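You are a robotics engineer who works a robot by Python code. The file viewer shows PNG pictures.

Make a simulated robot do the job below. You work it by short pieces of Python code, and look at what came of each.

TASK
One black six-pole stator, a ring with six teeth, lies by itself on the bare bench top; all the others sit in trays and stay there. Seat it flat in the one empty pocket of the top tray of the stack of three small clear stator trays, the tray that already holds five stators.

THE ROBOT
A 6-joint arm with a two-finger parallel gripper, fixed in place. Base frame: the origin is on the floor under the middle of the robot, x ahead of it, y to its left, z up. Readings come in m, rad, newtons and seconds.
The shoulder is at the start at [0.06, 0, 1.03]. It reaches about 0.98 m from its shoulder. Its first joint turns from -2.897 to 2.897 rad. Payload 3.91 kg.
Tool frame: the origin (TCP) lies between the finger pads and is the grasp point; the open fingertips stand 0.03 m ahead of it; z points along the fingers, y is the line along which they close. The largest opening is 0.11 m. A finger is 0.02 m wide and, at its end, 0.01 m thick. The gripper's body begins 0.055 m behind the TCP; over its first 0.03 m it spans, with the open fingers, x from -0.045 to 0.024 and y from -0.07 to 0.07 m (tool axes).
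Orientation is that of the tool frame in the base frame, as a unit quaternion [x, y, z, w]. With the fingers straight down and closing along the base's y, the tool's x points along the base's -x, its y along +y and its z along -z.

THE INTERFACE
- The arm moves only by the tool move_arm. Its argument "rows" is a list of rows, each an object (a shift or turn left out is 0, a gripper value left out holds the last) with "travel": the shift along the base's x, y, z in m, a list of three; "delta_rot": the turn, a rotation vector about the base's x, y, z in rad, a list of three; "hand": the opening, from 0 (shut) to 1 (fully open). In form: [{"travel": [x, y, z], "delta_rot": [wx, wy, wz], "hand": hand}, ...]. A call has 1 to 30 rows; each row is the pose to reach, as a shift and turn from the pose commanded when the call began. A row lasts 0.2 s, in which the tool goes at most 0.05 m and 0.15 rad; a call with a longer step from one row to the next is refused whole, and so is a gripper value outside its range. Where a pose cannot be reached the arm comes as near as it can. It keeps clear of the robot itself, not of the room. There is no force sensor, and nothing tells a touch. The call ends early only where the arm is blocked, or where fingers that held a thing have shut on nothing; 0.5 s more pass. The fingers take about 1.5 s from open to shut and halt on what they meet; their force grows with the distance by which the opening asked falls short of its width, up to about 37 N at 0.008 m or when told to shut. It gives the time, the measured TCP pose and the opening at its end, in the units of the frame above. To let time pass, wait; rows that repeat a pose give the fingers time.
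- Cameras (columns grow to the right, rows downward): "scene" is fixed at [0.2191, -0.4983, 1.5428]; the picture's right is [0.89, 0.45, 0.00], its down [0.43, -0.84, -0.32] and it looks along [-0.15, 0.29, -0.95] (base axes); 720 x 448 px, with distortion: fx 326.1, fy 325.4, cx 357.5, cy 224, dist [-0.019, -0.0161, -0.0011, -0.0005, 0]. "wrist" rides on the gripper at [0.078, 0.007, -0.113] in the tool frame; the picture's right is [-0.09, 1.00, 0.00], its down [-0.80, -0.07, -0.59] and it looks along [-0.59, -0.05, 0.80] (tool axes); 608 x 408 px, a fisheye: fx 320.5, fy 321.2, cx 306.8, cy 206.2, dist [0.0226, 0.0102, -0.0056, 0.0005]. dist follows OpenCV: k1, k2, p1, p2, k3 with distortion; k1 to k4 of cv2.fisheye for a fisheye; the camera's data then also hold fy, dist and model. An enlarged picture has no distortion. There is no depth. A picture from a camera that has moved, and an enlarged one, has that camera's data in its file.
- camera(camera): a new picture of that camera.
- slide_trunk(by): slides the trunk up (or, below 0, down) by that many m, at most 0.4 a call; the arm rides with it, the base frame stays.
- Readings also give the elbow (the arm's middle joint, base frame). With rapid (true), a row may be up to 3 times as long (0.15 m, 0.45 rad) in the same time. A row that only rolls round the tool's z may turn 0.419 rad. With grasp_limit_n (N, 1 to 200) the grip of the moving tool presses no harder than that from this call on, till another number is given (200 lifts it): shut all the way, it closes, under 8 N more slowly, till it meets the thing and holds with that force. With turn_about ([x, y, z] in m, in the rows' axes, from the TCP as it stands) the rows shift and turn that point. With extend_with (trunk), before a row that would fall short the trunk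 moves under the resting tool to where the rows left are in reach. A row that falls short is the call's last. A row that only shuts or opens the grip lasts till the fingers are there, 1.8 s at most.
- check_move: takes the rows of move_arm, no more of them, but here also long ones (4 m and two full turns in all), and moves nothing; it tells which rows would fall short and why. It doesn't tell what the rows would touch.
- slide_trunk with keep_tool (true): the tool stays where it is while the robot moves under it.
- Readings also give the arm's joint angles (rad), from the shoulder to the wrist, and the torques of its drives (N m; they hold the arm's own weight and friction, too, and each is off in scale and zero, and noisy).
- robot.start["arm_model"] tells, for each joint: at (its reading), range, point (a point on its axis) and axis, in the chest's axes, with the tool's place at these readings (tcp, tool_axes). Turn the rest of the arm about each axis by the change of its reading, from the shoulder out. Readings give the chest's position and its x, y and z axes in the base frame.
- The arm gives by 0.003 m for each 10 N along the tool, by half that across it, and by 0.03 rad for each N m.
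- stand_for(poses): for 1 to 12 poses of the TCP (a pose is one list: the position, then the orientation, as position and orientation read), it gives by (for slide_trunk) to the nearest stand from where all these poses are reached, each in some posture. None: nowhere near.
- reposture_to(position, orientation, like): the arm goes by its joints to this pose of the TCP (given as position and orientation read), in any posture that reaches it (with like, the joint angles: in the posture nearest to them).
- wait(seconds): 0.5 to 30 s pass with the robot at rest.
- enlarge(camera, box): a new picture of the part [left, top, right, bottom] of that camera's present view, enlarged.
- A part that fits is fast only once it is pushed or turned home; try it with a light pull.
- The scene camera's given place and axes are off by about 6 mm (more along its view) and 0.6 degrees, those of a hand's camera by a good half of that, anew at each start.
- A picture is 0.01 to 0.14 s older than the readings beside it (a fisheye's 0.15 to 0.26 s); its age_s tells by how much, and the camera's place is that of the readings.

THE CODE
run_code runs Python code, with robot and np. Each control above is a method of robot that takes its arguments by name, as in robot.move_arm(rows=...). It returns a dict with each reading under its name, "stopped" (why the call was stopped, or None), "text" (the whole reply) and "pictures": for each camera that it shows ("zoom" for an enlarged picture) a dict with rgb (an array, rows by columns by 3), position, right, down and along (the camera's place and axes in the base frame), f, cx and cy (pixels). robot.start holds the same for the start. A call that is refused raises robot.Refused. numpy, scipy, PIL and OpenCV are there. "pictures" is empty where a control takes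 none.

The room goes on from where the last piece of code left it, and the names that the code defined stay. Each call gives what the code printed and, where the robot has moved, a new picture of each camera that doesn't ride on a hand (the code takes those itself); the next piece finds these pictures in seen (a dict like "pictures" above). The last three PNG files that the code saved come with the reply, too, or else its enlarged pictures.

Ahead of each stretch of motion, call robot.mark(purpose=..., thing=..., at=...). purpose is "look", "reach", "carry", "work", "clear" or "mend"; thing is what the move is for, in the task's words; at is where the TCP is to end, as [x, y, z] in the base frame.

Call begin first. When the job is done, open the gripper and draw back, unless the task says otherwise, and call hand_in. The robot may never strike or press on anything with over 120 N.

Request:
begin()

```text
The code runs in /workdir/runs/start0.
clock: 0.0
position: [0.4285, -0.184, 1.0851]
orientation: [0.0, 1.0, -0.001, 0.0]
grip_width: 0.1102
joint angles: [0.461, 0.073, 0.0, 1.974, 0.0, 1.094, -0.461]
joint torques: [0.94, -9.07, 0.97, -8.04, -0.18, 0.12, 0.09]
elbow: [0.1219, -0.0317, 1.4275]
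trunk travel left (down, up): [-0.455, 0.155]
chest position: [-0.0003, -0.0005, 1.0302]
chest axes: [[1.0, -0.0004, -0.0001], [0.0004, 1.0, 0.0], [0.0001, 0.0, 1.0]]
at 0 s; pictures: scene
```

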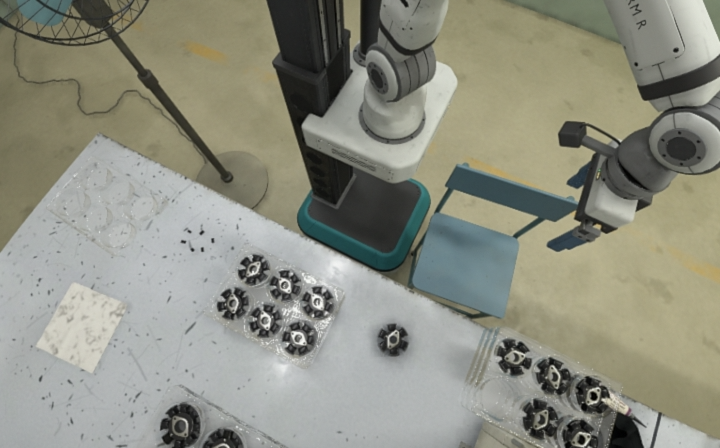

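```python
print(robot.start.keys())
print(robot.start['text'])
print(robot.start['arm_model'])
p=robot.start['pictures']['scene']
print({k:v for k,v in p.items() if k!='rgb'})
z1=robot.enlarge(camera='scene',box=[450,310,660,448])
z2=robot.enlarge(camera='scene',box=[350,310,440,370])
w=robot.camera(camera='wrist')
from PIL import Image
Image.fromarray(z1['pictures']['zoom']['rgb']).save('z1.png')
Image.fromarray(z2['pictures']['zoom']['rgb']).save('z2.png')
Image.fromarray(w['pictures']['wrist']['rgb']).save('w.png')
for z in (z1,z2): print({k:v for k,v in z['pictures']['zoom'].items() if k!='rgb'}, z['pictures']['zoom']['rgb'].shape)
print({k:v for k,v in w['pictures']['wrist'].items() if k!='rgb'})
```

```text
dict_keys(['stopped', 'text', 'clock', 'position', 'orientation', 'grip_width', 'joint angles', 'joint torques', 'elbow', 'trunk travel left (down, up)', 'chest position', 'chest axes', 'pictures', 'arm_model'])
clock: 0.0
position: [0.4285, -0.184, 1.0851]
orientation: [0.0, 1.0, -0.001, 0.0]
grip_width: 0.1102
joint angles: [0.461, 0.073, 0.0, 1.974, 0.0, 1.094, -0.461]
joint torques: [0.94, -9.07, 0.97, -8.04, -0.18, 0.12, 0.09]
elbow: [0.1219, -0.0317, 1.4275]
trunk travel left (down, up): [-0.455, 0.155]
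chest position: [-0.0003, -0.0005, 1.0302]
chest axes: [[1.0, -0.0004, -0.0001], [0.0004, 1.0, 0.0], [0.0001, 0.0, 1.0]]
{'at': [0.46112, 0.07261, 0.0, 1.97432, 0.0, 1.0945, -0.46059], 'range': [[-2.86234, 2.86234], [-1.46608, 2.05949], [0.0, 0.0], [0.03491, 2.56563], [-2.86234, 2.86234], [-2.00713, 2.00713], [-3.00197, 3.00197]], 'point': [[0.0599, 0.0, -0.1598], [0.0599, 0.0, 0.0002], [0.0677, -0.0039, 0.1198], [0.1197, -0.0297, 0.3964], [0.2294, -0.0842, 0.3757], [0.4297, -0.1837, 0.2604], [0.4297, -0.1837, 0.1904]], 'axis': [[0.0001, 0.0, -1.0], [0.4449, 0.8956, 0.0], [0.0, 0.0, 0.0], [0.4449, 0.8956, 0.0], [0.796, -0.3954, -0.4584], [0.4449, 0.8956, 0.0], [0.0001, -0.0001, -1.0]], 'slides': [False, False, False, False, False, False, False], 'tcp': [0.4297, -0.1837, 0.0554], 'tool_axes': [[-1.0, 0.0004, -0.0001], [0.0004, 1.0, -0.0001], [0.0001, -0.0001, -1.0]]}
{'position': array([ 0.2191, -0.4983,  1.5428]), 'right': array([0.8914, 0.4533, 0.    ]), 'down': array([ 0.4291, -0.8439, -0.3221]), 'along': array([-0.146 ,  0.2871, -0.9467]), 'f': 326.1, 'cx': 357.5, 'cy': 224.0, 'fy': 325.4, 'dist': array([-0.019 , -0.0161, -0.0011, -0.0005,  0.    ]), 'model': 'radial', 'age_s': 0.118}
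{'position': array([ 0.2191, -0.4983,  1.5428]), 'right': array([0.8914, 0.4533, 0.    ]), 'down': array([ 0.4291, -0.8439, -0.3221]), 'along': array([-0.146 ,  0.2871, -0.9467]), 'f': 943.8, 'cx': -246.0, 'cy': -250.7, 'age_s': 0.118} (450, 720, 3)
{'position': array([ 0.2191, -0.4983,  1.5428]), 'right': array([0.8914, 0.4533, 0.    ]), 'down': array([ 0.4291, -0.8439, -0.3221]), 'along': array([-0.146 ,  0.2871, -0.9467]), 'f': 2400.3, 'cx': 81.8, 'cy': -635.5, 'age_s': 0.118} (450, 720, 3)
{'position': array([ 0.3501, -0.1775,  1.1983]), 'right': array([8.840e-02, 9.961e-01, 1.000e-04]), 'down': array([ 0.8005, -0.0711,  0.595 ]), 'along': array([ 0.5927, -0.0524, -0.8037]), 'f': 320.5, 'cx': 306.8, 'cy': 206.2, 'fy': 321.2, 'dist': array([ 0.0226,  0.0102, -0.0056,  0.0005]), 'model': 'fisheye', 'age_s': 0.209}
at 0 s; pictures: z1.png, z2.png, w.png
```

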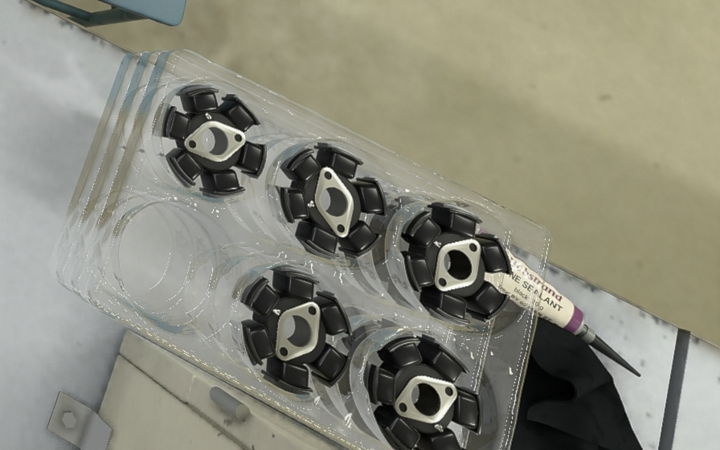

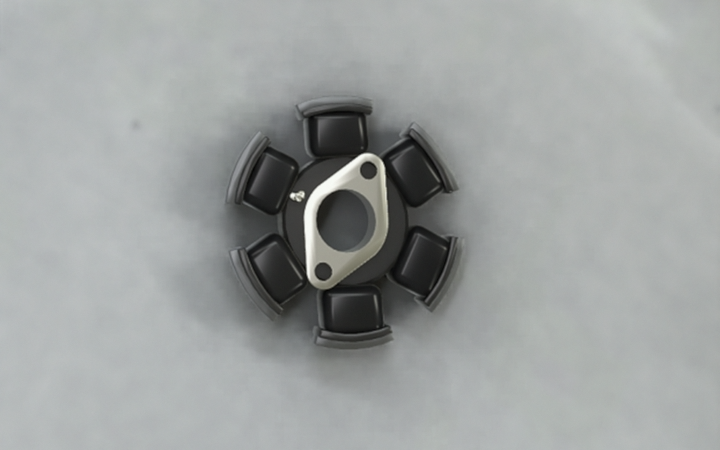

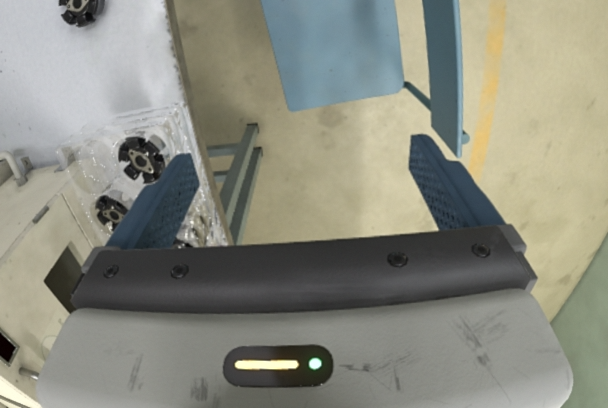

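```python
import cv2
from scipy.spatial.transform import Rotation as R
def ray(p,u,v):
    f=p['f'];fy=p.get('fy',f)
    K=np.array([[f,0,p['cx']],[0,fy,p['cy']],[0,0,1.]])
    pt=np.array([[[u,v]]],float)
    if p.get('model')=='fisheye': x,y=cv2.fisheye.undistortPoints(pt,K,np.array(p['dist'],float))[0,0]
    elif 'dist' in p: x,y=cv2.undistortPoints(pt,K,np.array(p['dist'],float))[0,0]
    else: x,y=(u-p['cx'])/f,(v-p['cy'])/f
    d=x*np.array(p['right'])+y*np.array(p['down'])+np.array(p['along'])
    return np.array(p['position']),d/np.linalg.norm(d)
def onz(p,u,v,z):
    o,d=ray(p,u,v);return o+d*(z-o[2])/d[2]
def tri(rs):
    A=np.zeros((3,3));b=np.zeros(3)
    for o,d in rs:
        M=np.eye(3)-np.outer(d,d);A+=M;b+=M@o
    X=np.linalg.solve(A,b)
    return X,[np.linalg.norm(np.cross(X-o,d)) for o,d in rs]
def proj(p,X):
    X=np.atleast_2d(X)-p['position']
    c=np.stack([X@p['right'],X@p['down'],X@p['along']],1)
    f=p['f'];fy=p.get('fy',f)
    K=np.array([[f,0,p['cx']],[0,fy,p['cy']],[0,0,1.]])
    if p.get('model')=='fisheye': return cv2.fisheye.projectPoints(c[:,None,:],np.zeros(3),np.zeros(3),K,np.array(p['dist'],float))[0][:,0]
    return cv2.projectPoints(c,np.zeros(3),np.zeros(3),K,np.array(p.get('dist',np.zeros(5)),float))[0][:,0]
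def zoom(cam,box,name):
    z=robot.enlarge(camera=cam,box=box)['pictures']['zoom'];Image.fromarray(z['rgb']).save(name);return z
S_tray=z1['pictures']['zoom'];S_st=z2['pictures']['zoom'];W0=w['pictures']['wrist'];S0=p
W_st=zoom('wrist',[40,0,130,60],'a.png')
W_tray=zoom('wrist',[40,95,240,250],'b.png')
S_pk=zoom('scene',[455,350,565,430],'c.png')
```

```text
at 0 s; pictures: a.png, b.png, c.png
```

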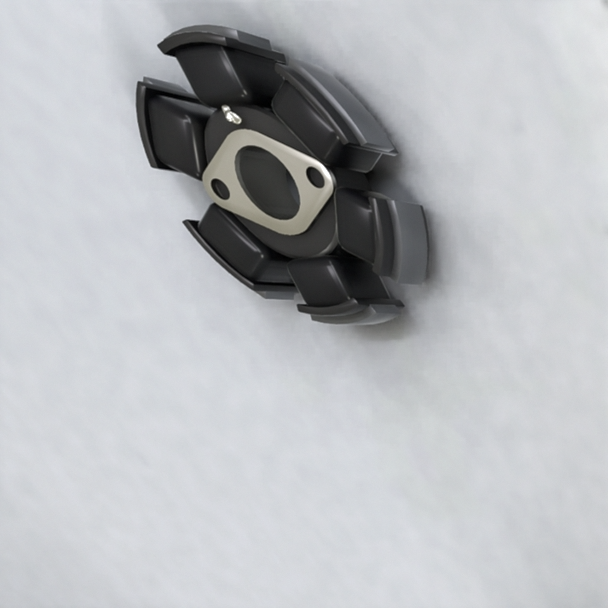

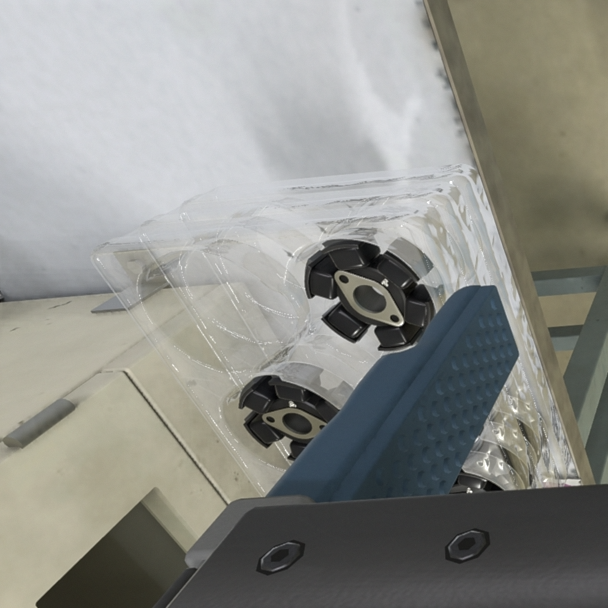

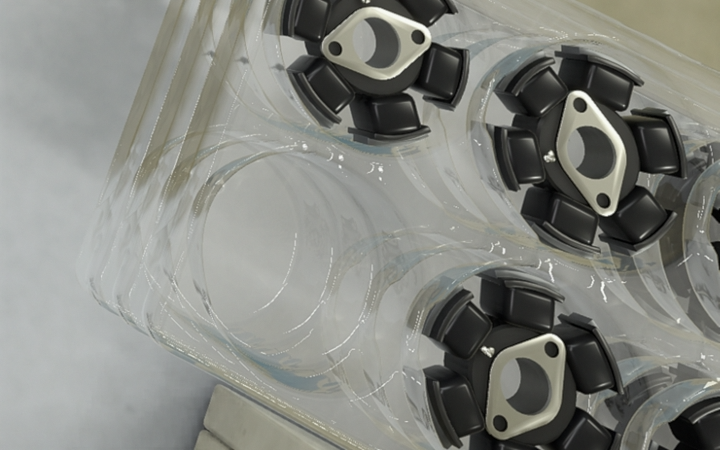

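```python
np.set_printoptions(precision=4,suppress=True)
for a,b in [((369,170),(315,177)),((323,271),(220,189)),((297,196),(231,114))]:
    print(tri([ray(S_st,*a),ray(W_st,*b)]))
for a,b in [((192,145),(344,279)),((238,138),(396,319)),((284,351),(271,419)),((312,310),(323,427))]:
    print(tri([ray(S_tray,*a),ray(W_tray,*b)]))
a=zoom('scene',[400,250,720,448],'a.png')
b=zoom('wrist',[0,100,200,408],'b.png')
c=zoom('scene',[200,230,360,380],'c.png')
```

```text
(array([ 0.2896, -0.4567,  0.805 ]), [np.float64(0.002838778404181945), np.float64(0.002838778404181943)])
(array([ 0.2895, -0.4878,  0.8048]), [np.float64(0.0027057920593080396), np.float64(0.002705792059308105)])
(array([ 0.274 , -0.4727,  0.8047]), [np.float64(0.002801528652265389), np.float64(0.0028015286522653157)])
(array([ 0.494 , -0.4093,  0.8711]), [np.float64(0.0027820098048270078), np.float64(0.002782009804827266)])
(array([ 0.5203, -0.3915,  0.8705]), [np.float64(0.0024630994653920555), np.float64(0.002463099465392083)])
(array([ 0.5817, -0.4966,  0.8721]), [np.float64(0.002744360631584388), np.float64(0.0027443606315846634)])
(array([ 0.5906, -0.4671,  0.8723]), [np.float64(0.002784804614643871), np.float64(0.0027848046146439626)])
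at 0 s; pictures: a.png, b.png, c.png
```

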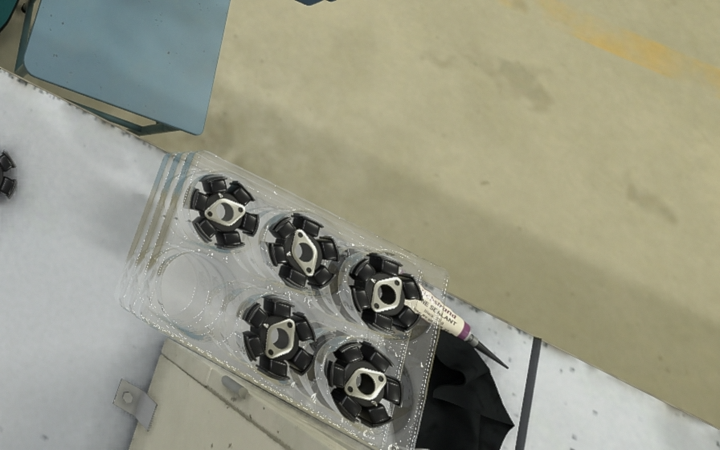

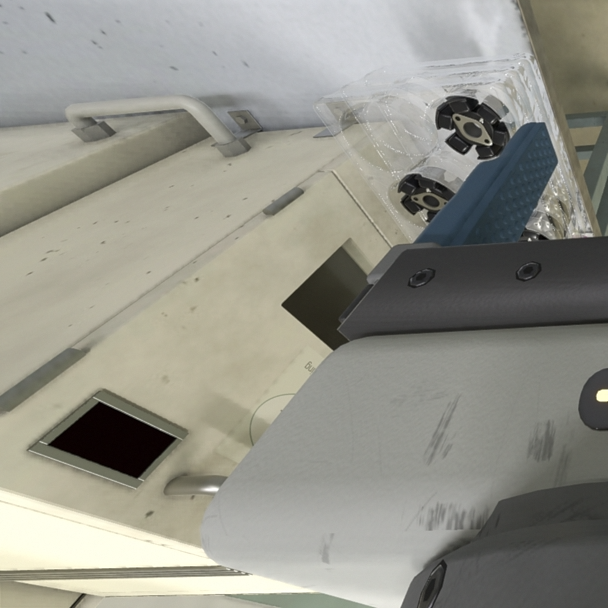

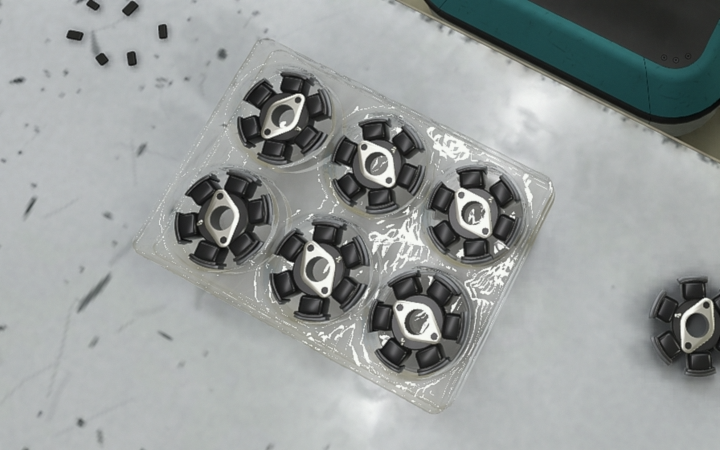

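```python
Sa=zoom('scene',[440,390,560,448],'a.png')
Wb=zoom('wrist',[0,120,120,260],'b.png')
Wc=b
Image.fromarray(W0['rgb']).resize((1216,816),Image.LANCZOS).save('c.png')
print({k:v for k,v in Wb.items() if k!='rgb'})
```

```text
{'position': array([ 0.3501, -0.1775,  1.1983]), 'right': array([0.0884, 0.9961, 0.0001]), 'down': array([ 0.8005, -0.0711,  0.595 ]), 'along': array([ 0.5927, -0.0524, -0.8037]), 'f': 811.5, 'cx': 1137.5, 'cy': 366.0, 'age_s': 0.209}
at 0 s; pictures: a.png, b.png, c.png
```

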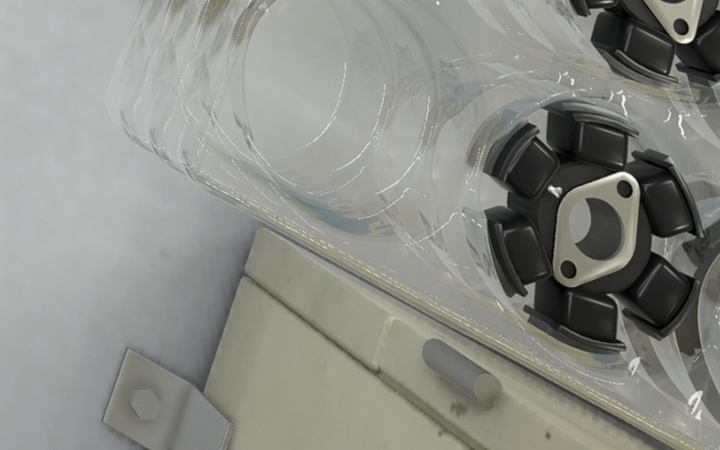

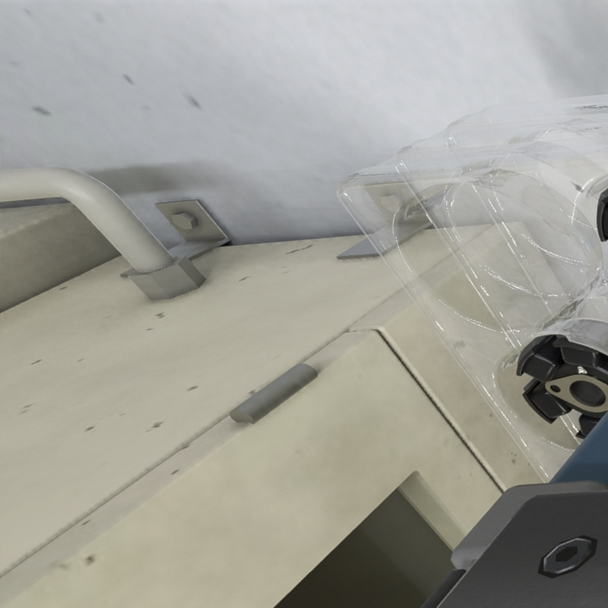

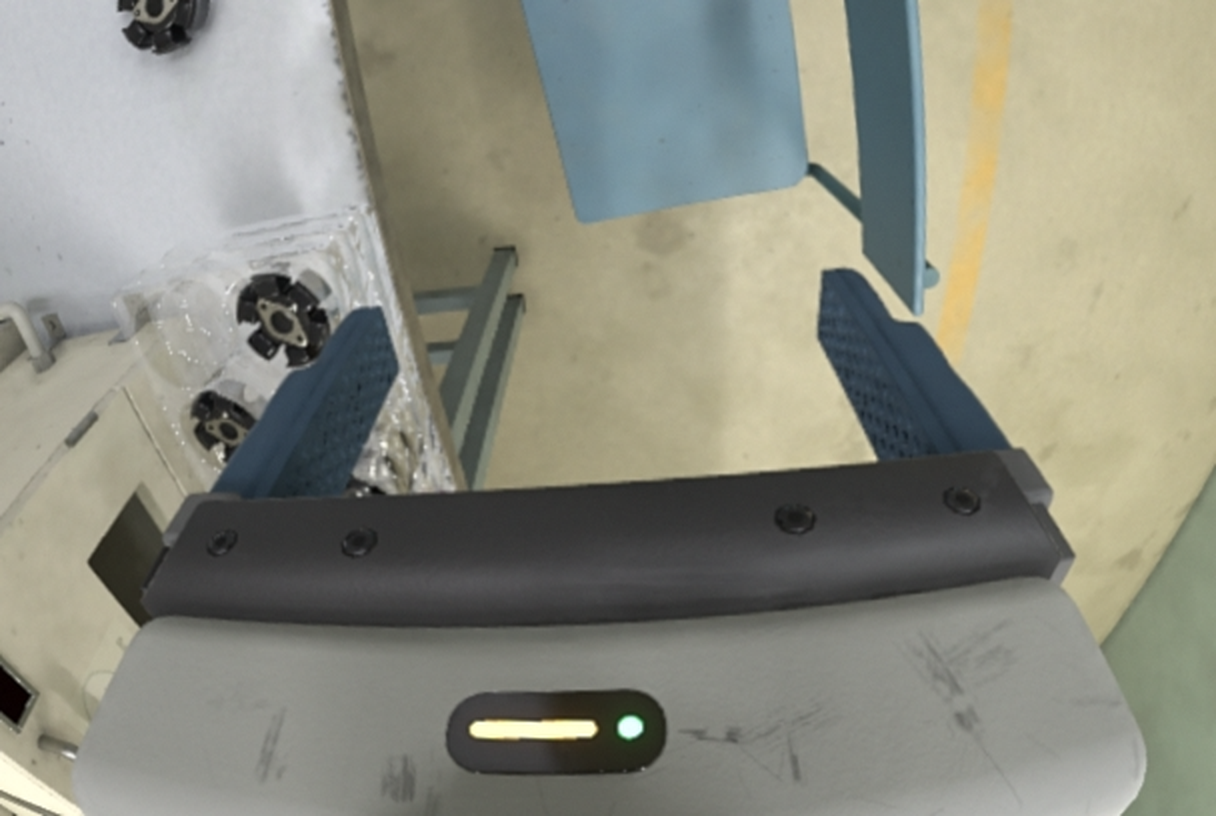

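```python
for n,a,b in [('bolt',(145,403),(390,203)),('hb',(432,350),(312,370)),('ht',(487,387),(243,413)),('door',(393,318),(380,328)),('corner',(260,228),(497,223))]:
    print(n,tri([ray(Sa,*a),ray(Wb,*b)]))
cs=[(215,141.5),(334,202),(459,264),(298,330.5),(426,400)]
P=[onz(S_tray,*c,0.8715) for c in cs]
for q in P: print(q)
print(P[0]+P[3]-P[1], 2*P[3]-P[4])
for uv in [(335,98),(437,155),(447,275),(354,349),(249,287),(241,167),(346,220)]:
    print(uv,onz(S_st,*uv,0.798))
def ony(p,u,v,y):
    o,d=ray(p,u,v);return o+d*(y-o[1])/d[1]
for uv in [(330,171),(285,200),(45,378),(105,390),(187,433),(135,488),(28,452),(170,487),(0,490),(200,555),(350,239),(282,305)]:
    print(uv,ony(Wc,*uv,-0.545))
```

```text
bolt (array([ 0.5081, -0.6012,  0.79  ]), [np.float64(0.0028270268805347058), np.float64(0.002827026880534869)])
hb (array([ 0.5214, -0.5335,  0.9317]), [np.float64(0.002175674749767921), np.float64(0.0021756747497678895)])
ht (array([ 0.5202, -0.5333,  0.9625]), [np.float64(0.003434818363942868), np.float64(0.0034348183639430737)])
door (array([ 0.5245, -0.5328,  0.8975]), [np.float64(0.0030081210415213353), np.float64(0.0030081210415212993)])
corner (array([ 0.5172, -0.5325,  0.809 ]), [np.float64(0.003258312189375044), np.float64(0.0032583121893751655)])
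[ 0.5097 -0.4002  0.8715]
[ 0.5895 -0.4002  0.8715]
[ 0.67   -0.3993  0.8715]
[ 0.5896 -0.4815  0.8715]
[ 0.6697 -0.4822  0.8715]
[ 0.5098 -0.4815  0.8715] [ 0.5096 -0.4808  0.8715]
(335, 98) [ 0.2755 -0.4434  0.798 ]
(437, 155) [ 0.3091 -0.4444  0.798 ]
(447, 275) [ 0.3253 -0.4732  0.798 ]
(354, 349) [ 0.3096 -0.5036  0.798 ]
(249, 287) [ 0.2755 -0.5022  0.798 ]
(241, 167) [ 0.2591 -0.4736  0.798 ]
(346, 220) [ 0.2928 -0.4729  0.798 ]
(330, 171) [ 0.5263 -0.545   0.8892]
(285, 200) [ 0.5235 -0.545   0.9383]
(45, 378) [ 0.5248 -0.545   1.0927]
(105, 390) [ 0.5504 -0.545   1.0869]
(187, 433) [ 0.6081 -0.545   1.0881]
(135, 488) [ 0.6083 -0.545   1.1187]
(28, 452) [ 0.5497 -0.545   1.1193]
(170, 487) [ 0.626  -0.545   1.1133]
(0, 490) [ 0.5554 -0.545   1.134 ]
(200, 555) [ 0.6782 -0.545   1.1372]
(350, 239) [ 0.5907 -0.545   0.9174]
(282, 305) [ 0.5902 -0.545   0.9974]
at 0 s; pictures: none, as the robot has not moved
```

```python
Wd=zoom('wrist',[95,115,185,200],'a.png')
We=zoom('wrist',[50,125,140,235],'b.png')
Sf=zoom('scene',[265,275,355,370],'c.png')
```

```text
at 0 s; pictures: a.png, b.png, c.png
```

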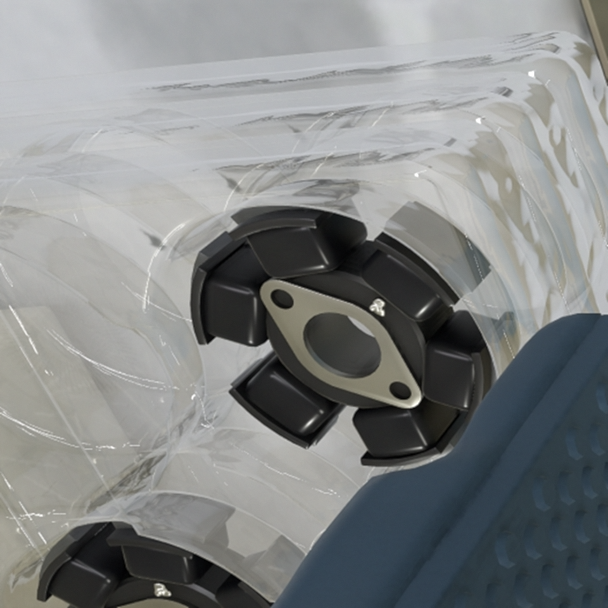

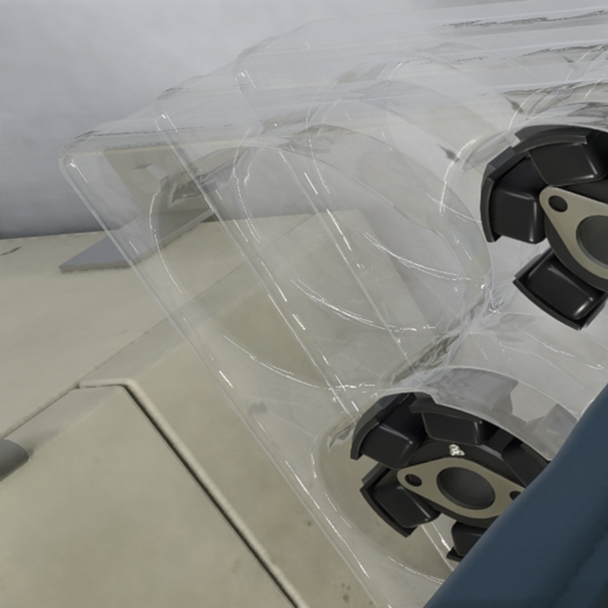

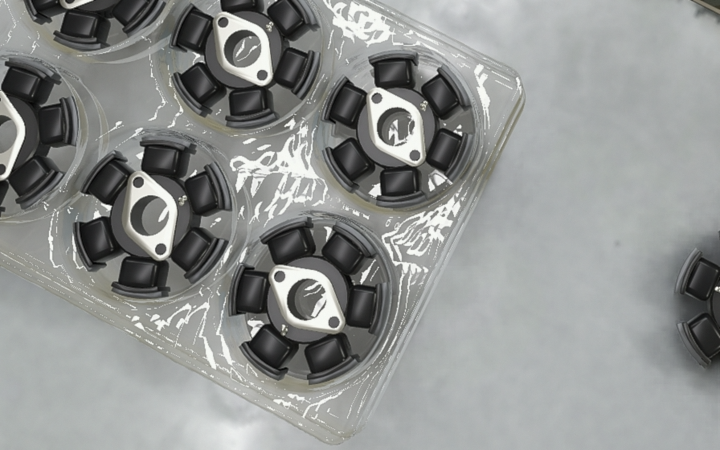

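```python
from scipy.optimize import least_squares
def fitc(pts):
    pts=np.array(pts)[:,:2]
    r=least_squares(lambda q:np.linalg.norm(pts-q[:2],axis=1)-q[2],[*pts.mean(0),0.035])
    return r.x,np.abs(r.fun).max()
c1=(onz(Wd,282,298,.871)+onz(Wd,401,390,.871))/2
c4=(onz(We,413,480,.871)+onz(We,519,496,.871))/2
print(c1,c4)
rim=[(152,225),(165,185),(200,154),(260,135),(330,140),(400,170),(455,218),(486,275),(470,335),(400,380),(335,388),(270,367),(215,332),(170,275)]
for z in (.86,.865,.87,.875,.88):
    print(z,fitc([onz(We,*q,z) for q in rim]))
# tray corners (highlights) in Wd
for q in [(557,35),(532,74),(480,121)]:
    print(q,[ony(Wd,*q,y) for y in (-0.352,-0.36)])
for q in [(66,160),(162,120),(243,78)]:
    print(q,[ony(We,*q,y) for y in (-0.525,)])
# stator profile
c0=(onz(W_st,315,177,.805)+onz(W_st,220,189,.805))/2;print(c0)
def oncyl(p,u,v,c,r):
    o,d=ray(p,u,v);a=d[:2]@d[:2];b=2*d[:2]@(o[:2]-c[:2]);cc=((o[:2]-c[:2])**2).sum()-r*r
    t=(-b-np.sqrt(max(b*b-4*a*cc,0)))/2/a;return o+t*d
for q in [(378,235),(385,235),(397,235),(426,238),(430,238)]: print(q,oncyl(W_st,*q,c0,0.0345))
Wg=zoom('wrist',[55,0,115,35],'a.png')
Sg=zoom('scene',[370,320,416,360],'b.png')
```

```text
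[ 0.5037 -0.3999  0.871 ] [ 0.5839 -0.4821  0.871 ]
0.86 (array([ 0.5102, -0.4937,  0.0443]), np.float64(0.00534569426663891))
0.865 (array([ 0.5078, -0.4891,  0.0436]), np.float64(0.005266686070754374))
0.87 (array([ 0.5054, -0.4844,  0.043 ]), np.float64(0.005187677874170543))
0.875 (array([ 0.5031, -0.4797,  0.0423]), np.float64(0.005108669676867995))
0.88 (array([ 0.5007, -0.475 ,  0.0416]), np.float64(0.005029661480426141))
(557, 35) [array([ 0.4542, -0.352 ,  0.8108]), array([ 0.459, -0.36 ,  0.793])]
(532, 74) [array([ 0.4572, -0.352 ,  0.8308]), array([ 0.4621, -0.36  ,  0.814 ])]
(480, 121) [array([ 0.457 , -0.352 ,  0.8626]), array([ 0.4619, -0.36  ,  0.8472])]
(66, 160) [array([ 0.4642, -0.525 ,  0.8791])]
(162, 120) [array([ 0.4667, -0.525 ,  0.847 ])]
(243, 78) [array([ 0.4671, -0.525 ,  0.814 ])]
[ 0.287  -0.4712  0.805 ]
(378, 235) [ 0.3024 -0.4403  0.8117]
(385, 235) [ 0.3022 -0.4402  0.8086]
(397, 235) [ 0.3019 -0.4401  0.8032]
(426, 238) [ 0.3018 -0.44    0.7897]
(430, 238) [ 0.3017 -0.44    0.7878]
at 0 s; pictures: a.png, b.png
```

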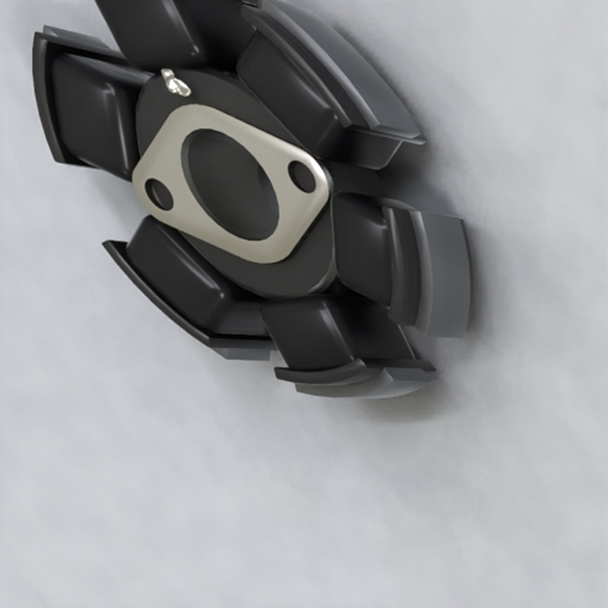

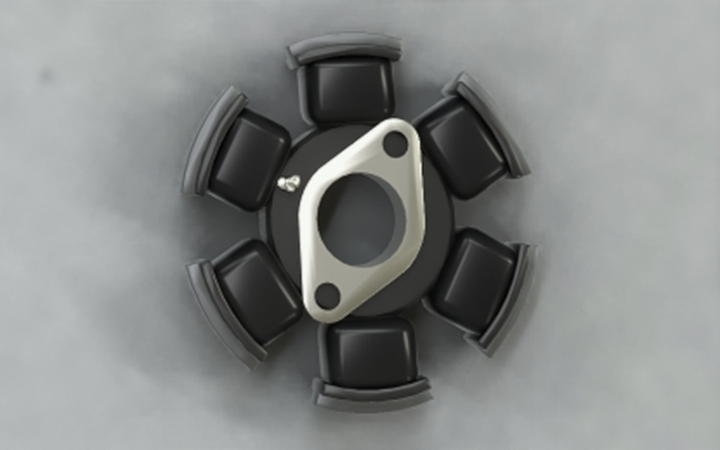

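```python
Wf=zoom('wrist',[390,120,520,240],'a.png')
Wl=zoom('wrist',[100,140,220,260],'b.png')
Sfi=zoom('scene',[535,150,645,262],'c.png')
T=np.array(robot.start['position'])
for nm,pp in (('Wf',Wf),('Wl',Wl),('S',Sfi)):
    for s in (1,-1):
        print(nm,s,proj(pp,[T+[dx,s*dy,-0.03] for dx in (-.01,.01) for dy in (.055,.065)]).round(0).tolist())
```

```text
Wf 1 [[102.0, 163.0], [179.0, 156.0], [85.0, 293.0], [156.0, 287.0]]
Wf -1 [[-706.0, 229.0], [-777.0, 234.0], [-667.0, 350.0], [-733.0, 355.0]]
Wl 1 [[1414.0, 51.0], [1499.0, 44.0], [1395.0, 195.0], [1474.0, 189.0]]
Wl -1 [[518.0, 124.0], [439.0, 130.0], [562.0, 258.0], [489.0, 263.0]]
S 1 [[248.0, 133.0], [255.0, 114.0], [295.0, 153.0], [301.0, 134.0]]
S -1 [[174.0, 356.0], [167.0, 377.0], [223.0, 378.0], [216.0, 399.0]]
at 0 s; pictures: a.png, b.png, c.png
```

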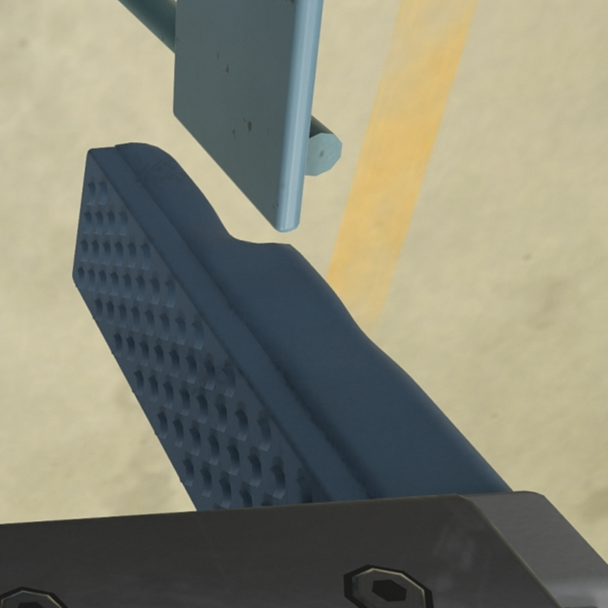

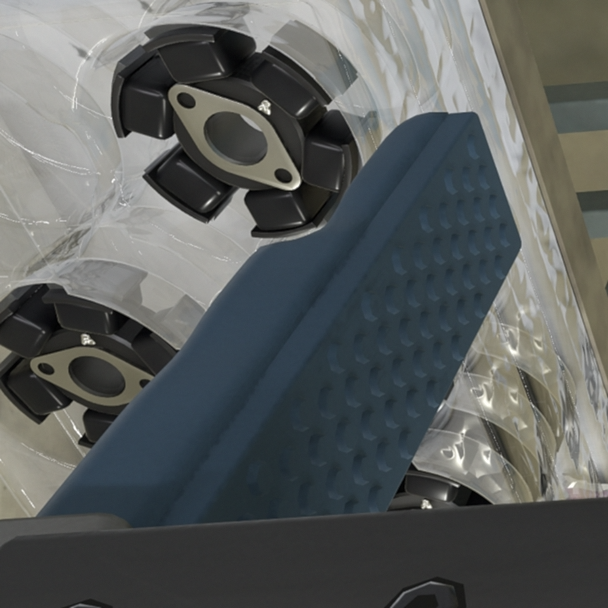

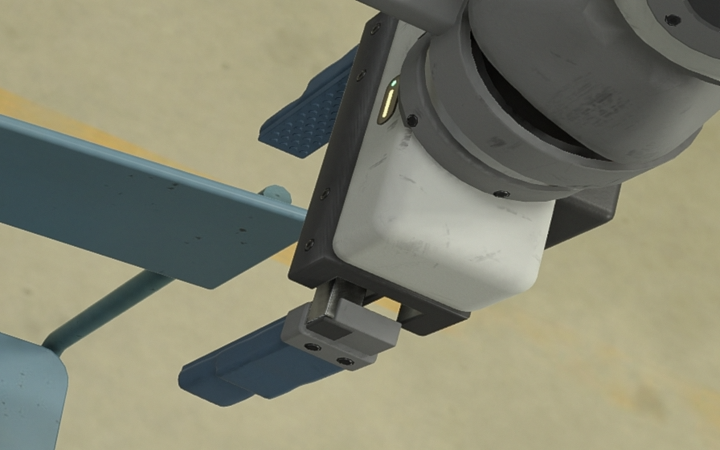

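```python
from scipy.spatial.transform import Slerp
from scipy.interpolate import CubicSpline
R0=R.from_quat([0,1,0,0])
cmdP=np.array([0.4292,-0.1839,1.0853]);cmdR=R0
tilt=np.radians(10)
RG=R.from_rotvec([-tilt,0,0])*R.from_rotvec([0,0,-np.pi/2])*R0
print(RG.as_matrix())
def row(P,Rr,hand=None):
    r={'travel':(np.array(P)-cmdP).tolist(),'delta_rot':(Rr*cmdR.inv()).as_rotvec().tolist()}
    if hand is not None:r['hand']=float(hand)
    return r
def tcp_for_tip(tip,Rr=None): return np.array(tip)-0.03*(RG if Rr is None else Rr).as_matrix()[:,2]
tips=[[0.345,-0.37,0.96],[0.29,-0.472,0.86],[0.29,-0.472,0.795],[0.30,-0.472,0.92],[0.507,-0.481,0.92],[0.507,-0.481,0.875]]
print(robot.check_move(rows=[row(tcp_for_tip(t),RG) for t in tips])['text'])
```

```text
[[-0.      1.      0.    ]
 [ 0.9848  0.     -0.1736]
 [-0.1736 -0.     -0.9848]]
every row is in reach
at 0 s; pictures: scene
```

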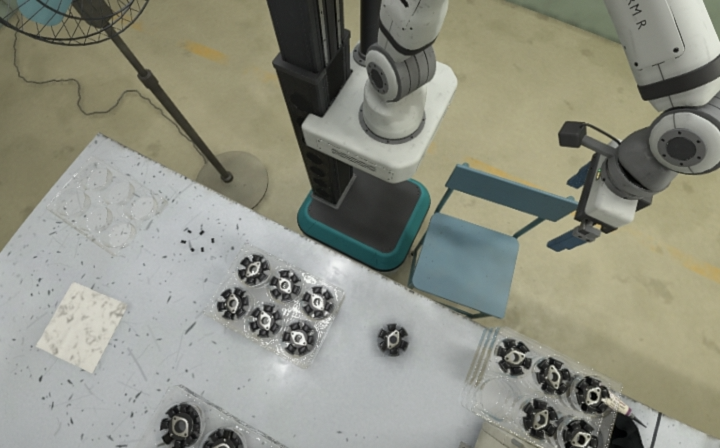

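```python
curH=1.0;log=[]
def ease(n):
    t=np.arange(1,n+1)/n;return 0.5-0.5*np.cos(np.pi*t)
def send(Ps,Rs,Hs,**kw):
    global cmdP,cmdR,curH,last
    rows=[row(P,Rr,h) for P,Rr,h in zip(Ps,Rs,Hs)]
    last=robot.move_arm(rows=rows,**kw)
    cmdP=np.array(Ps[-1]);cmdR=Rs[-1]
    if Hs[-1] is not None:curH=Hs[-1]
    print(last['text']);print('cmd',cmdP,'stopped',last['stopped']);log.append((cmdP.copy(),np.array(last['position'])))
    return last
def go(P,Rr=None,hand=None,n=8,**kw):
    Rr=cmdR if Rr is None else Rr;s=ease(n);sl=Slerp([0,1],R.concatenate([cmdR,Rr]))
    return send([cmdP+(np.array(P)-cmdP)*k for k in s],[sl(min(k,1)) for k in s],[None if hand is None else curH+(hand-curH)*k for k in s],**kw)
robot.mark(purpose='reach',thing='lone black six-pole stator',at=[0.29,-0.467,0.826])
go([0.335,-0.385,0.965],RG,hand=0.85,n=18)
W1=robot.camera(camera='wrist')['pictures']['wrist'];r1=last
Image.fromarray(W1['rgb']).resize((1216,816),Image.LANCZOS).save('a.png')
print(proj(W1,[[0.29,-0.472,0.805],[0.507,-0.481,0.875],[0.507,-0.40,0.871]]))
```

```text
clock: 4.0
position: [0.3357, -0.3865, 0.9641]
orientation: [0.704, 0.705, -0.062, 0.061]
grip_width: 0.0931
joint angles: [0.904, 0.305, 0.0, 2.046, -0.178, 0.661, 0.798]
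joint torques: [1.04, -12.58, 0.92, -7.09, -0.24, 0.06, 0.12]
elbow: [0.1555, -0.1234, 1.3998]
joints allow a turn about the tool's z of: [2.094, -3.665]
trunk travel left (down, up): [-0.455, 0.155]
chest position: [-0.0003, -0.0006, 1.0302]
chest axes: [[1.0, -0.0003, -0.0001], [0.0003, 1.0, 0.0001], [0.0001, -0.0001, 1.0]]
cmd [ 0.335 -0.385  0.965] stopped None
[[268.263  149.007 ]
 [502.2513 190.3345]
 [529.1057 111.7838]]
at 4 s; pictures: scene, a.png
```

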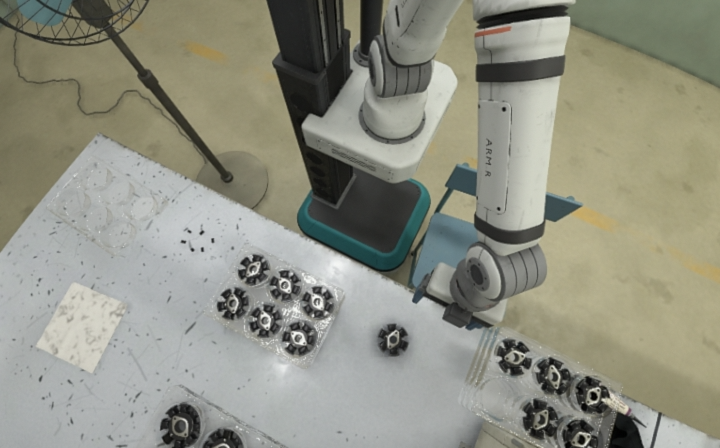

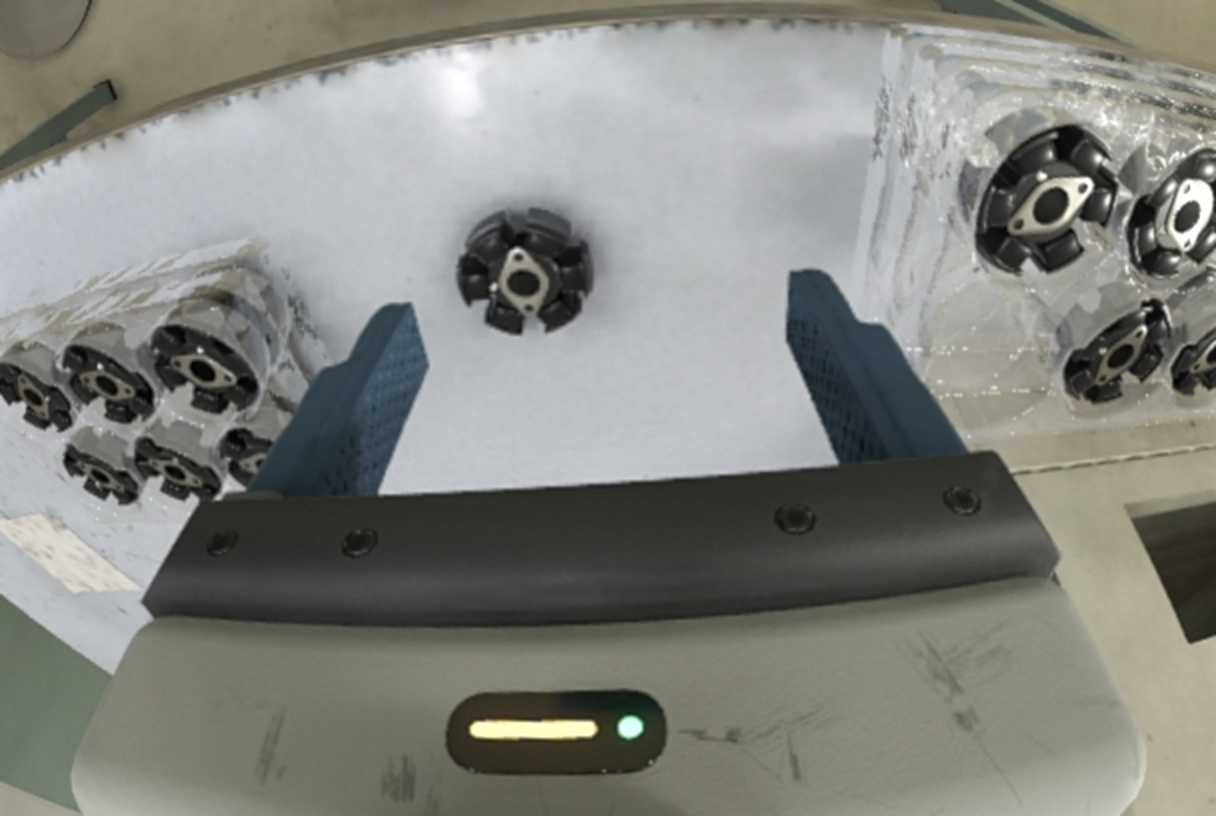

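```python
W1s=zoom('wrist',[220,95,305,175],'a.png')
W1t=zoom('wrist',[460,45,608,225],'b.png')
W1p=zoom('wrist',[440,125,560,235],'c.png')
```

```text
at 4 s; pictures: a.png, b.png, c.png
```

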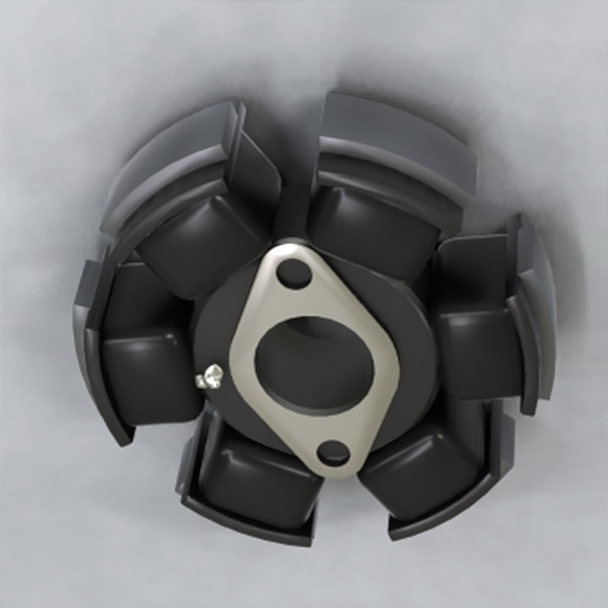

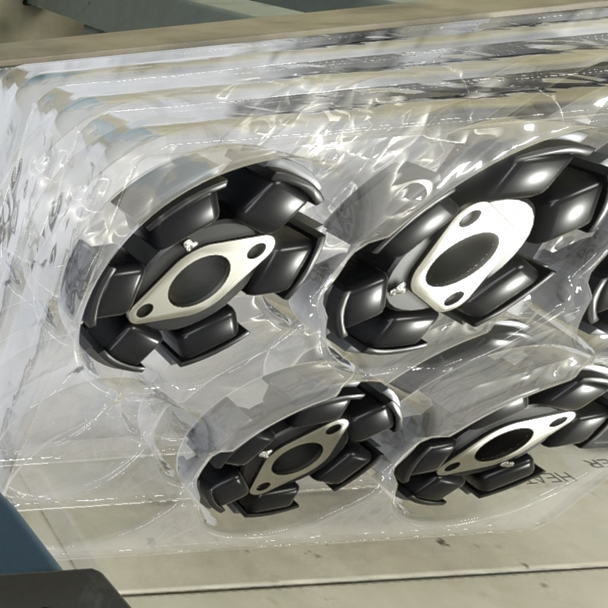

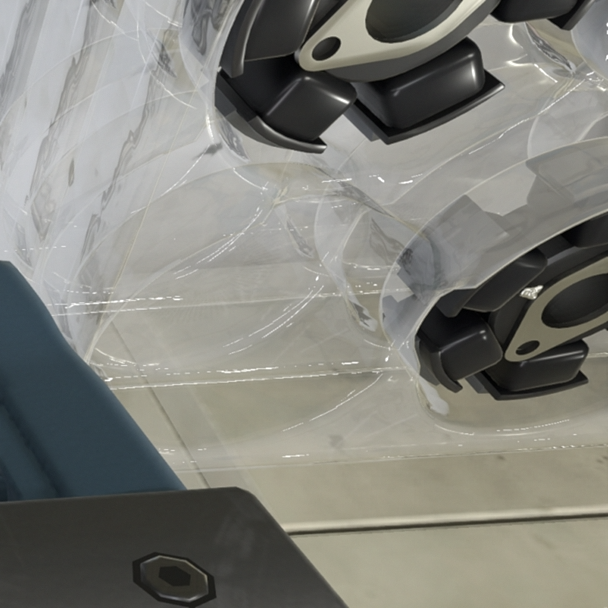

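```python
W1e=zoom('wrist',[420,0,560,140],'a.png')
S1f=zoom('scene',[400,255,520,340],'b.png')
W1f=zoom('wrist',[170,110,440,220],'c.png')
```

```text
at 4 s; pictures: a.png, b.png, c.png
```

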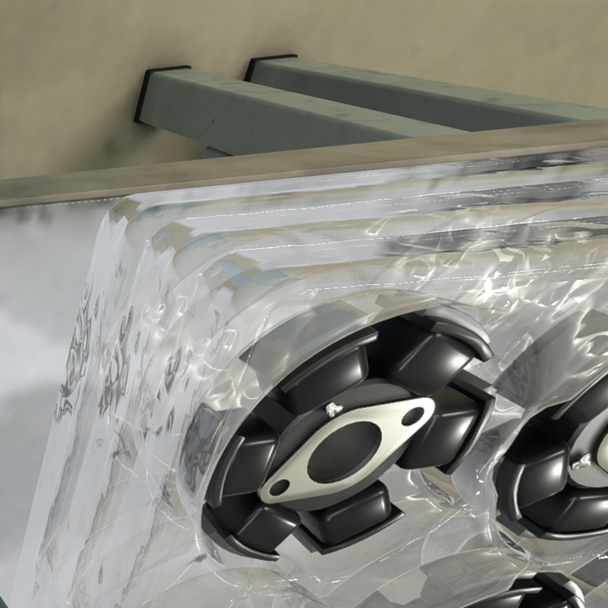

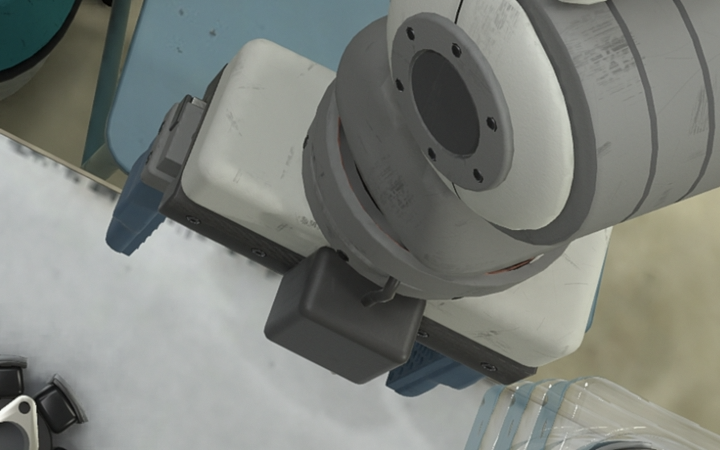

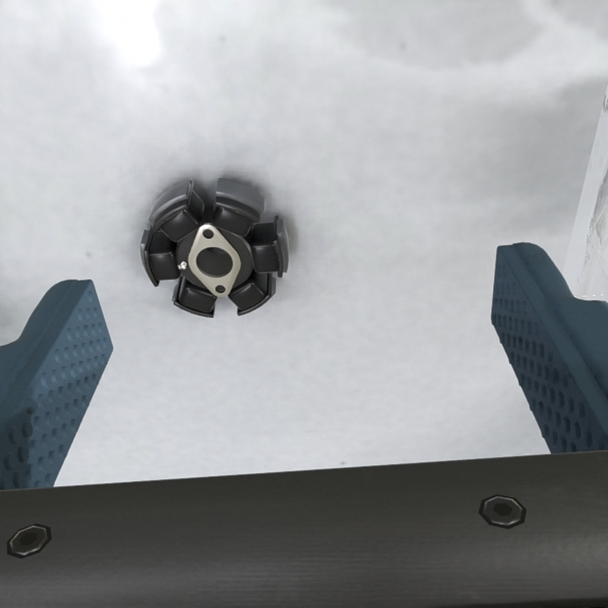

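```python
poses=[robot.start,r1]
obs=[] # (cam, poseidx, pic, uv, name)
def O(cam,i,pic,**kw):
    for k,uv in kw.items(): obs.append((cam,i,pic,uv,k))
O('s',0,Sg,La=(395.5,144.5),Lb=(327.5,296))
O('s',0,S_pk,Aa=(335.5,48.5),Ab=(419,36),Ba=(580.5,104.5),Bb=(603.5,201),Da=(551.5,349),Db=(501,423.5))
O('w',0,Wg,La=(301.5,177),Lb=(159,194))
O('w',0,Wd,Aa=(282,298.5),Ab=(401,390))
O('w',0,We,Db=(413,480))
O('w',1,W1s,La=(293.5,273.5),Lb=(333.5,453))
O('w',1,W1t,Aa=(144.5,311),Ab=(256.5,250),Ba=(470.5,218.5),Bb=(454.5,298.5),Da=(333,428.5),Db=(264,486))
fobs=[] # cam, pose, pic, uv, (sx,sy)
fobs+=[('w',0,Wf,(88.5,149),(1,1)),('w',0,Wf,(72,280),(-1,1)),('w',0,Wl,(477,112),(1,-1)),('w',0,Wl,(522,246),(-1,-1))]
fobs+=[('w',1,W1f,(497.5,246),(1,1)),('w',1,W1f,(491,320),(-1,1)),('w',1,W1f,(92,279),(1,-1)),('w',1,W1f,(113.5,349),(-1,-1))]
fobs+=[('s',0,Sfi,(258.5,139),(1,1)),('s',0,Sfi,(304,158.5),(-1,1))]
def camfix(x,cam,i,pic):
    q=dict(pic)
    if cam=='s':
        Rr=R.from_rotvec(x[3:6]);q['position']=pic['position']+x[:3]
    else:
        P=np.array(poses[i]['position']);Rt=R.from_quat(poses[i]['orientation']);e=x[15+6*i:21+6*i];Re=R.from_rotvec(e[3:])
        q['position']=P+e[:3]+Re.apply(pic['position']-P+Rt.apply(x[6:9]));Rr=Re*R.from_rotvec(Rt.apply(x[9:12]))
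    for k in('right','down','along'):q[k]=Rr.apply(np.array(pic[k]))
    return q
def toolfix(x,i):
    e=x[15+6*i:21+6*i];return np.array(poses[i]['position'])+e[:3],R.from_rotvec(e[3:])*R.from_quat(poses[i]['orientation'])
def solve():
    global X,PT
    names=sorted({o[4] for o in obs});n0=15+6*len(poses)
    x0=np.concatenate([np.zeros(n0)]+[tri([ray(o[2],*o[3]) for o in obs if o[4]==n])[0] for n in names])
    sig=np.array([.005]*3+[.008]*3+[.003]*3+[.005]*3+[.0005,.0007,.0007]+([.0007]*3+[.0015]*3)*len(poses))
    def res(x):
        out=[]
        for cam,i,pic,uv,n in obs:
            j=n0+3*names.index(n);out+=list((proj(camfix(x,cam,i,pic),x[j:j+3])[0]-uv)/max(1,pic['f']/1500))
        for cam,i,pic,uv,(sx,sy) in fobs:
            P,Rt=toolfix(x,i);pt=P+Rt.apply([sx*(.01+x[12]),sy*(poses[i]['grip_width']/2+x[13]),.03+x[14]])
            out+=list((proj(camfix(x,cam,i,pic),pt)[0]-uv)/1.5)
        return np.concatenate([out,x[:n0]/sig])
    r=least_squares(res,x0,x_scale=1e-3);X=r.x;sd=np.sqrt(np.diag(np.linalg.inv(r.jac.T@r.jac)))
    print('max res',np.abs(r.fun[:-n0]).max(),'prior',np.abs(r.fun[-n0:]).max());print('scene',X[:6],'wrist',X[6:12],'fing',X[12:15]);print(X[15:n0].reshape(-1,6))
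    PT={n:X[n0+3*k:n0+3*k+3] for k,n in enumerate(names)}
    for k,n in enumerate(names):print(n,PT[n],sd[n0+3*k:n0+3*k+3])
solve()
C={k:(PT[k+'a']+PT[k+'b'])/2 for k in 'LABD'};print(C,C['A']+C['D']-C['B'])
```

```text
max res 4.704554102981149 prior 1.650573193650191
scene [-0.0038  0.0021 -0.0019  0.0021 -0.0004  0.0007] wrist [-0.0023  0.003   0.0001 -0.0029 -0.001  -0.001 ] fing [-0.0001  0.0012  0.    ]
[[-0.0003  0.0002  0.0002  0.0006  0.0006 -0.0009]
 [ 0.0003 -0.0003 -0.0001 -0.0006 -0.0002  0.0006]]
Aa [ 0.4934 -0.4048  0.8699] [0.001  0.0013 0.002 ]
Ab [ 0.5191 -0.387   0.87  ] [0.0011 0.0012 0.002 ]
Ba [ 0.5776 -0.3827  0.8706] [0.0015 0.0012 0.0021]
Bb [ 0.5939 -0.4095  0.8703] [0.0016 0.0014 0.0021]
Da [ 0.5907 -0.4631  0.8697] [0.0016 0.0016 0.0022]
Db [ 0.5815 -0.4928  0.87  ] [0.0015 0.0018 0.0021]
La [ 0.2887 -0.4538  0.8002] [0.0008 0.0016 0.0026]
Lb [ 0.2887 -0.485   0.8003] [0.0009 0.0018 0.0026]
{'L': array([ 0.2887, -0.4694,  0.8002]), 'A': array([ 0.5063, -0.3959,  0.8699]), 'B': array([ 0.5858, -0.3961,  0.8704]), 'D': array([ 0.5861, -0.4779,  0.8699])} [ 0.5066 -0.4777  0.8694]
at 4 s; pictures: none, as the robot has not moved
```

```python
def fit3(views,x0):
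    def res(q):
        return np.concatenate([[np.linalg.norm(onz(pp,*uv,q[2])[:2]-q[:2])-q[3] for uv in uvs] for pp,uvs in views])*1000
    r=least_squares(res,x0,x_scale=1e-3);return r.x,np.abs(r.fun).max()
F=lambda c,i,pp:camfix(X,c,i,pp)
print(fit3([(F('w',1,W1p),[(600,211),(520,249),(450,291),(418,330),(420,378),(450,424),(500,434),(570,427)]),(F('w',0,We),[(400,392),(450,391),(520,413),(560,440),(325,470),(345,520)])],[.586,-.478,.875,.038]))
print(fit3([(F('w',1,W1p),[(600,137),(540,153),(480,182),(430,224),(400,260),(382,310)]),(F('w',0,We),[(400,380),(450,367),(500,372),(540,392),(575,418)])],[.586,-.478,.845,.036]))
def overlay(pp,circs,name,sc=2):
    im=cv2.resize(pp['rgb'],None,fx=sc,fy=sc,interpolation=cv2.INTER_CUBIC)
    th=np.linspace(0,2*np.pi,72)
    for (x,y,z,r,col) in circs:
        for u,v in proj(pp,np.stack([x+r*np.cos(th),y+r*np.sin(th),z+0*th],1)): cv2.circle(im,(int((u+.5)*sc),int((v+.5)*sc)),2,col,-1)
    Image.fromarray(im).save(name)
W1d=zoom('wrist',[510,135,600,220],'a.png')
Sd=zoom('scene',[505,385,575,445],'b.png')
E=C['A']+C['D']-C['B']
overlay(F('w',1,W1t),[(*c[:2],z,r,col) for c in (C['A'],C['D'],E) for z,r,col in((.877,.038,(255,0,0)),(.845,.036,(0,255,0)))],'c.png')
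```

```text
(array([ 0.5805, -0.468 ,  0.8833,  0.0414]), np.float64(4.322781199076919))
(array([ 0.5865, -0.4778,  0.8514,  0.0343]), np.float64(1.0773336149737036))
at 4 s; pictures: a.png, b.png, c.png
```

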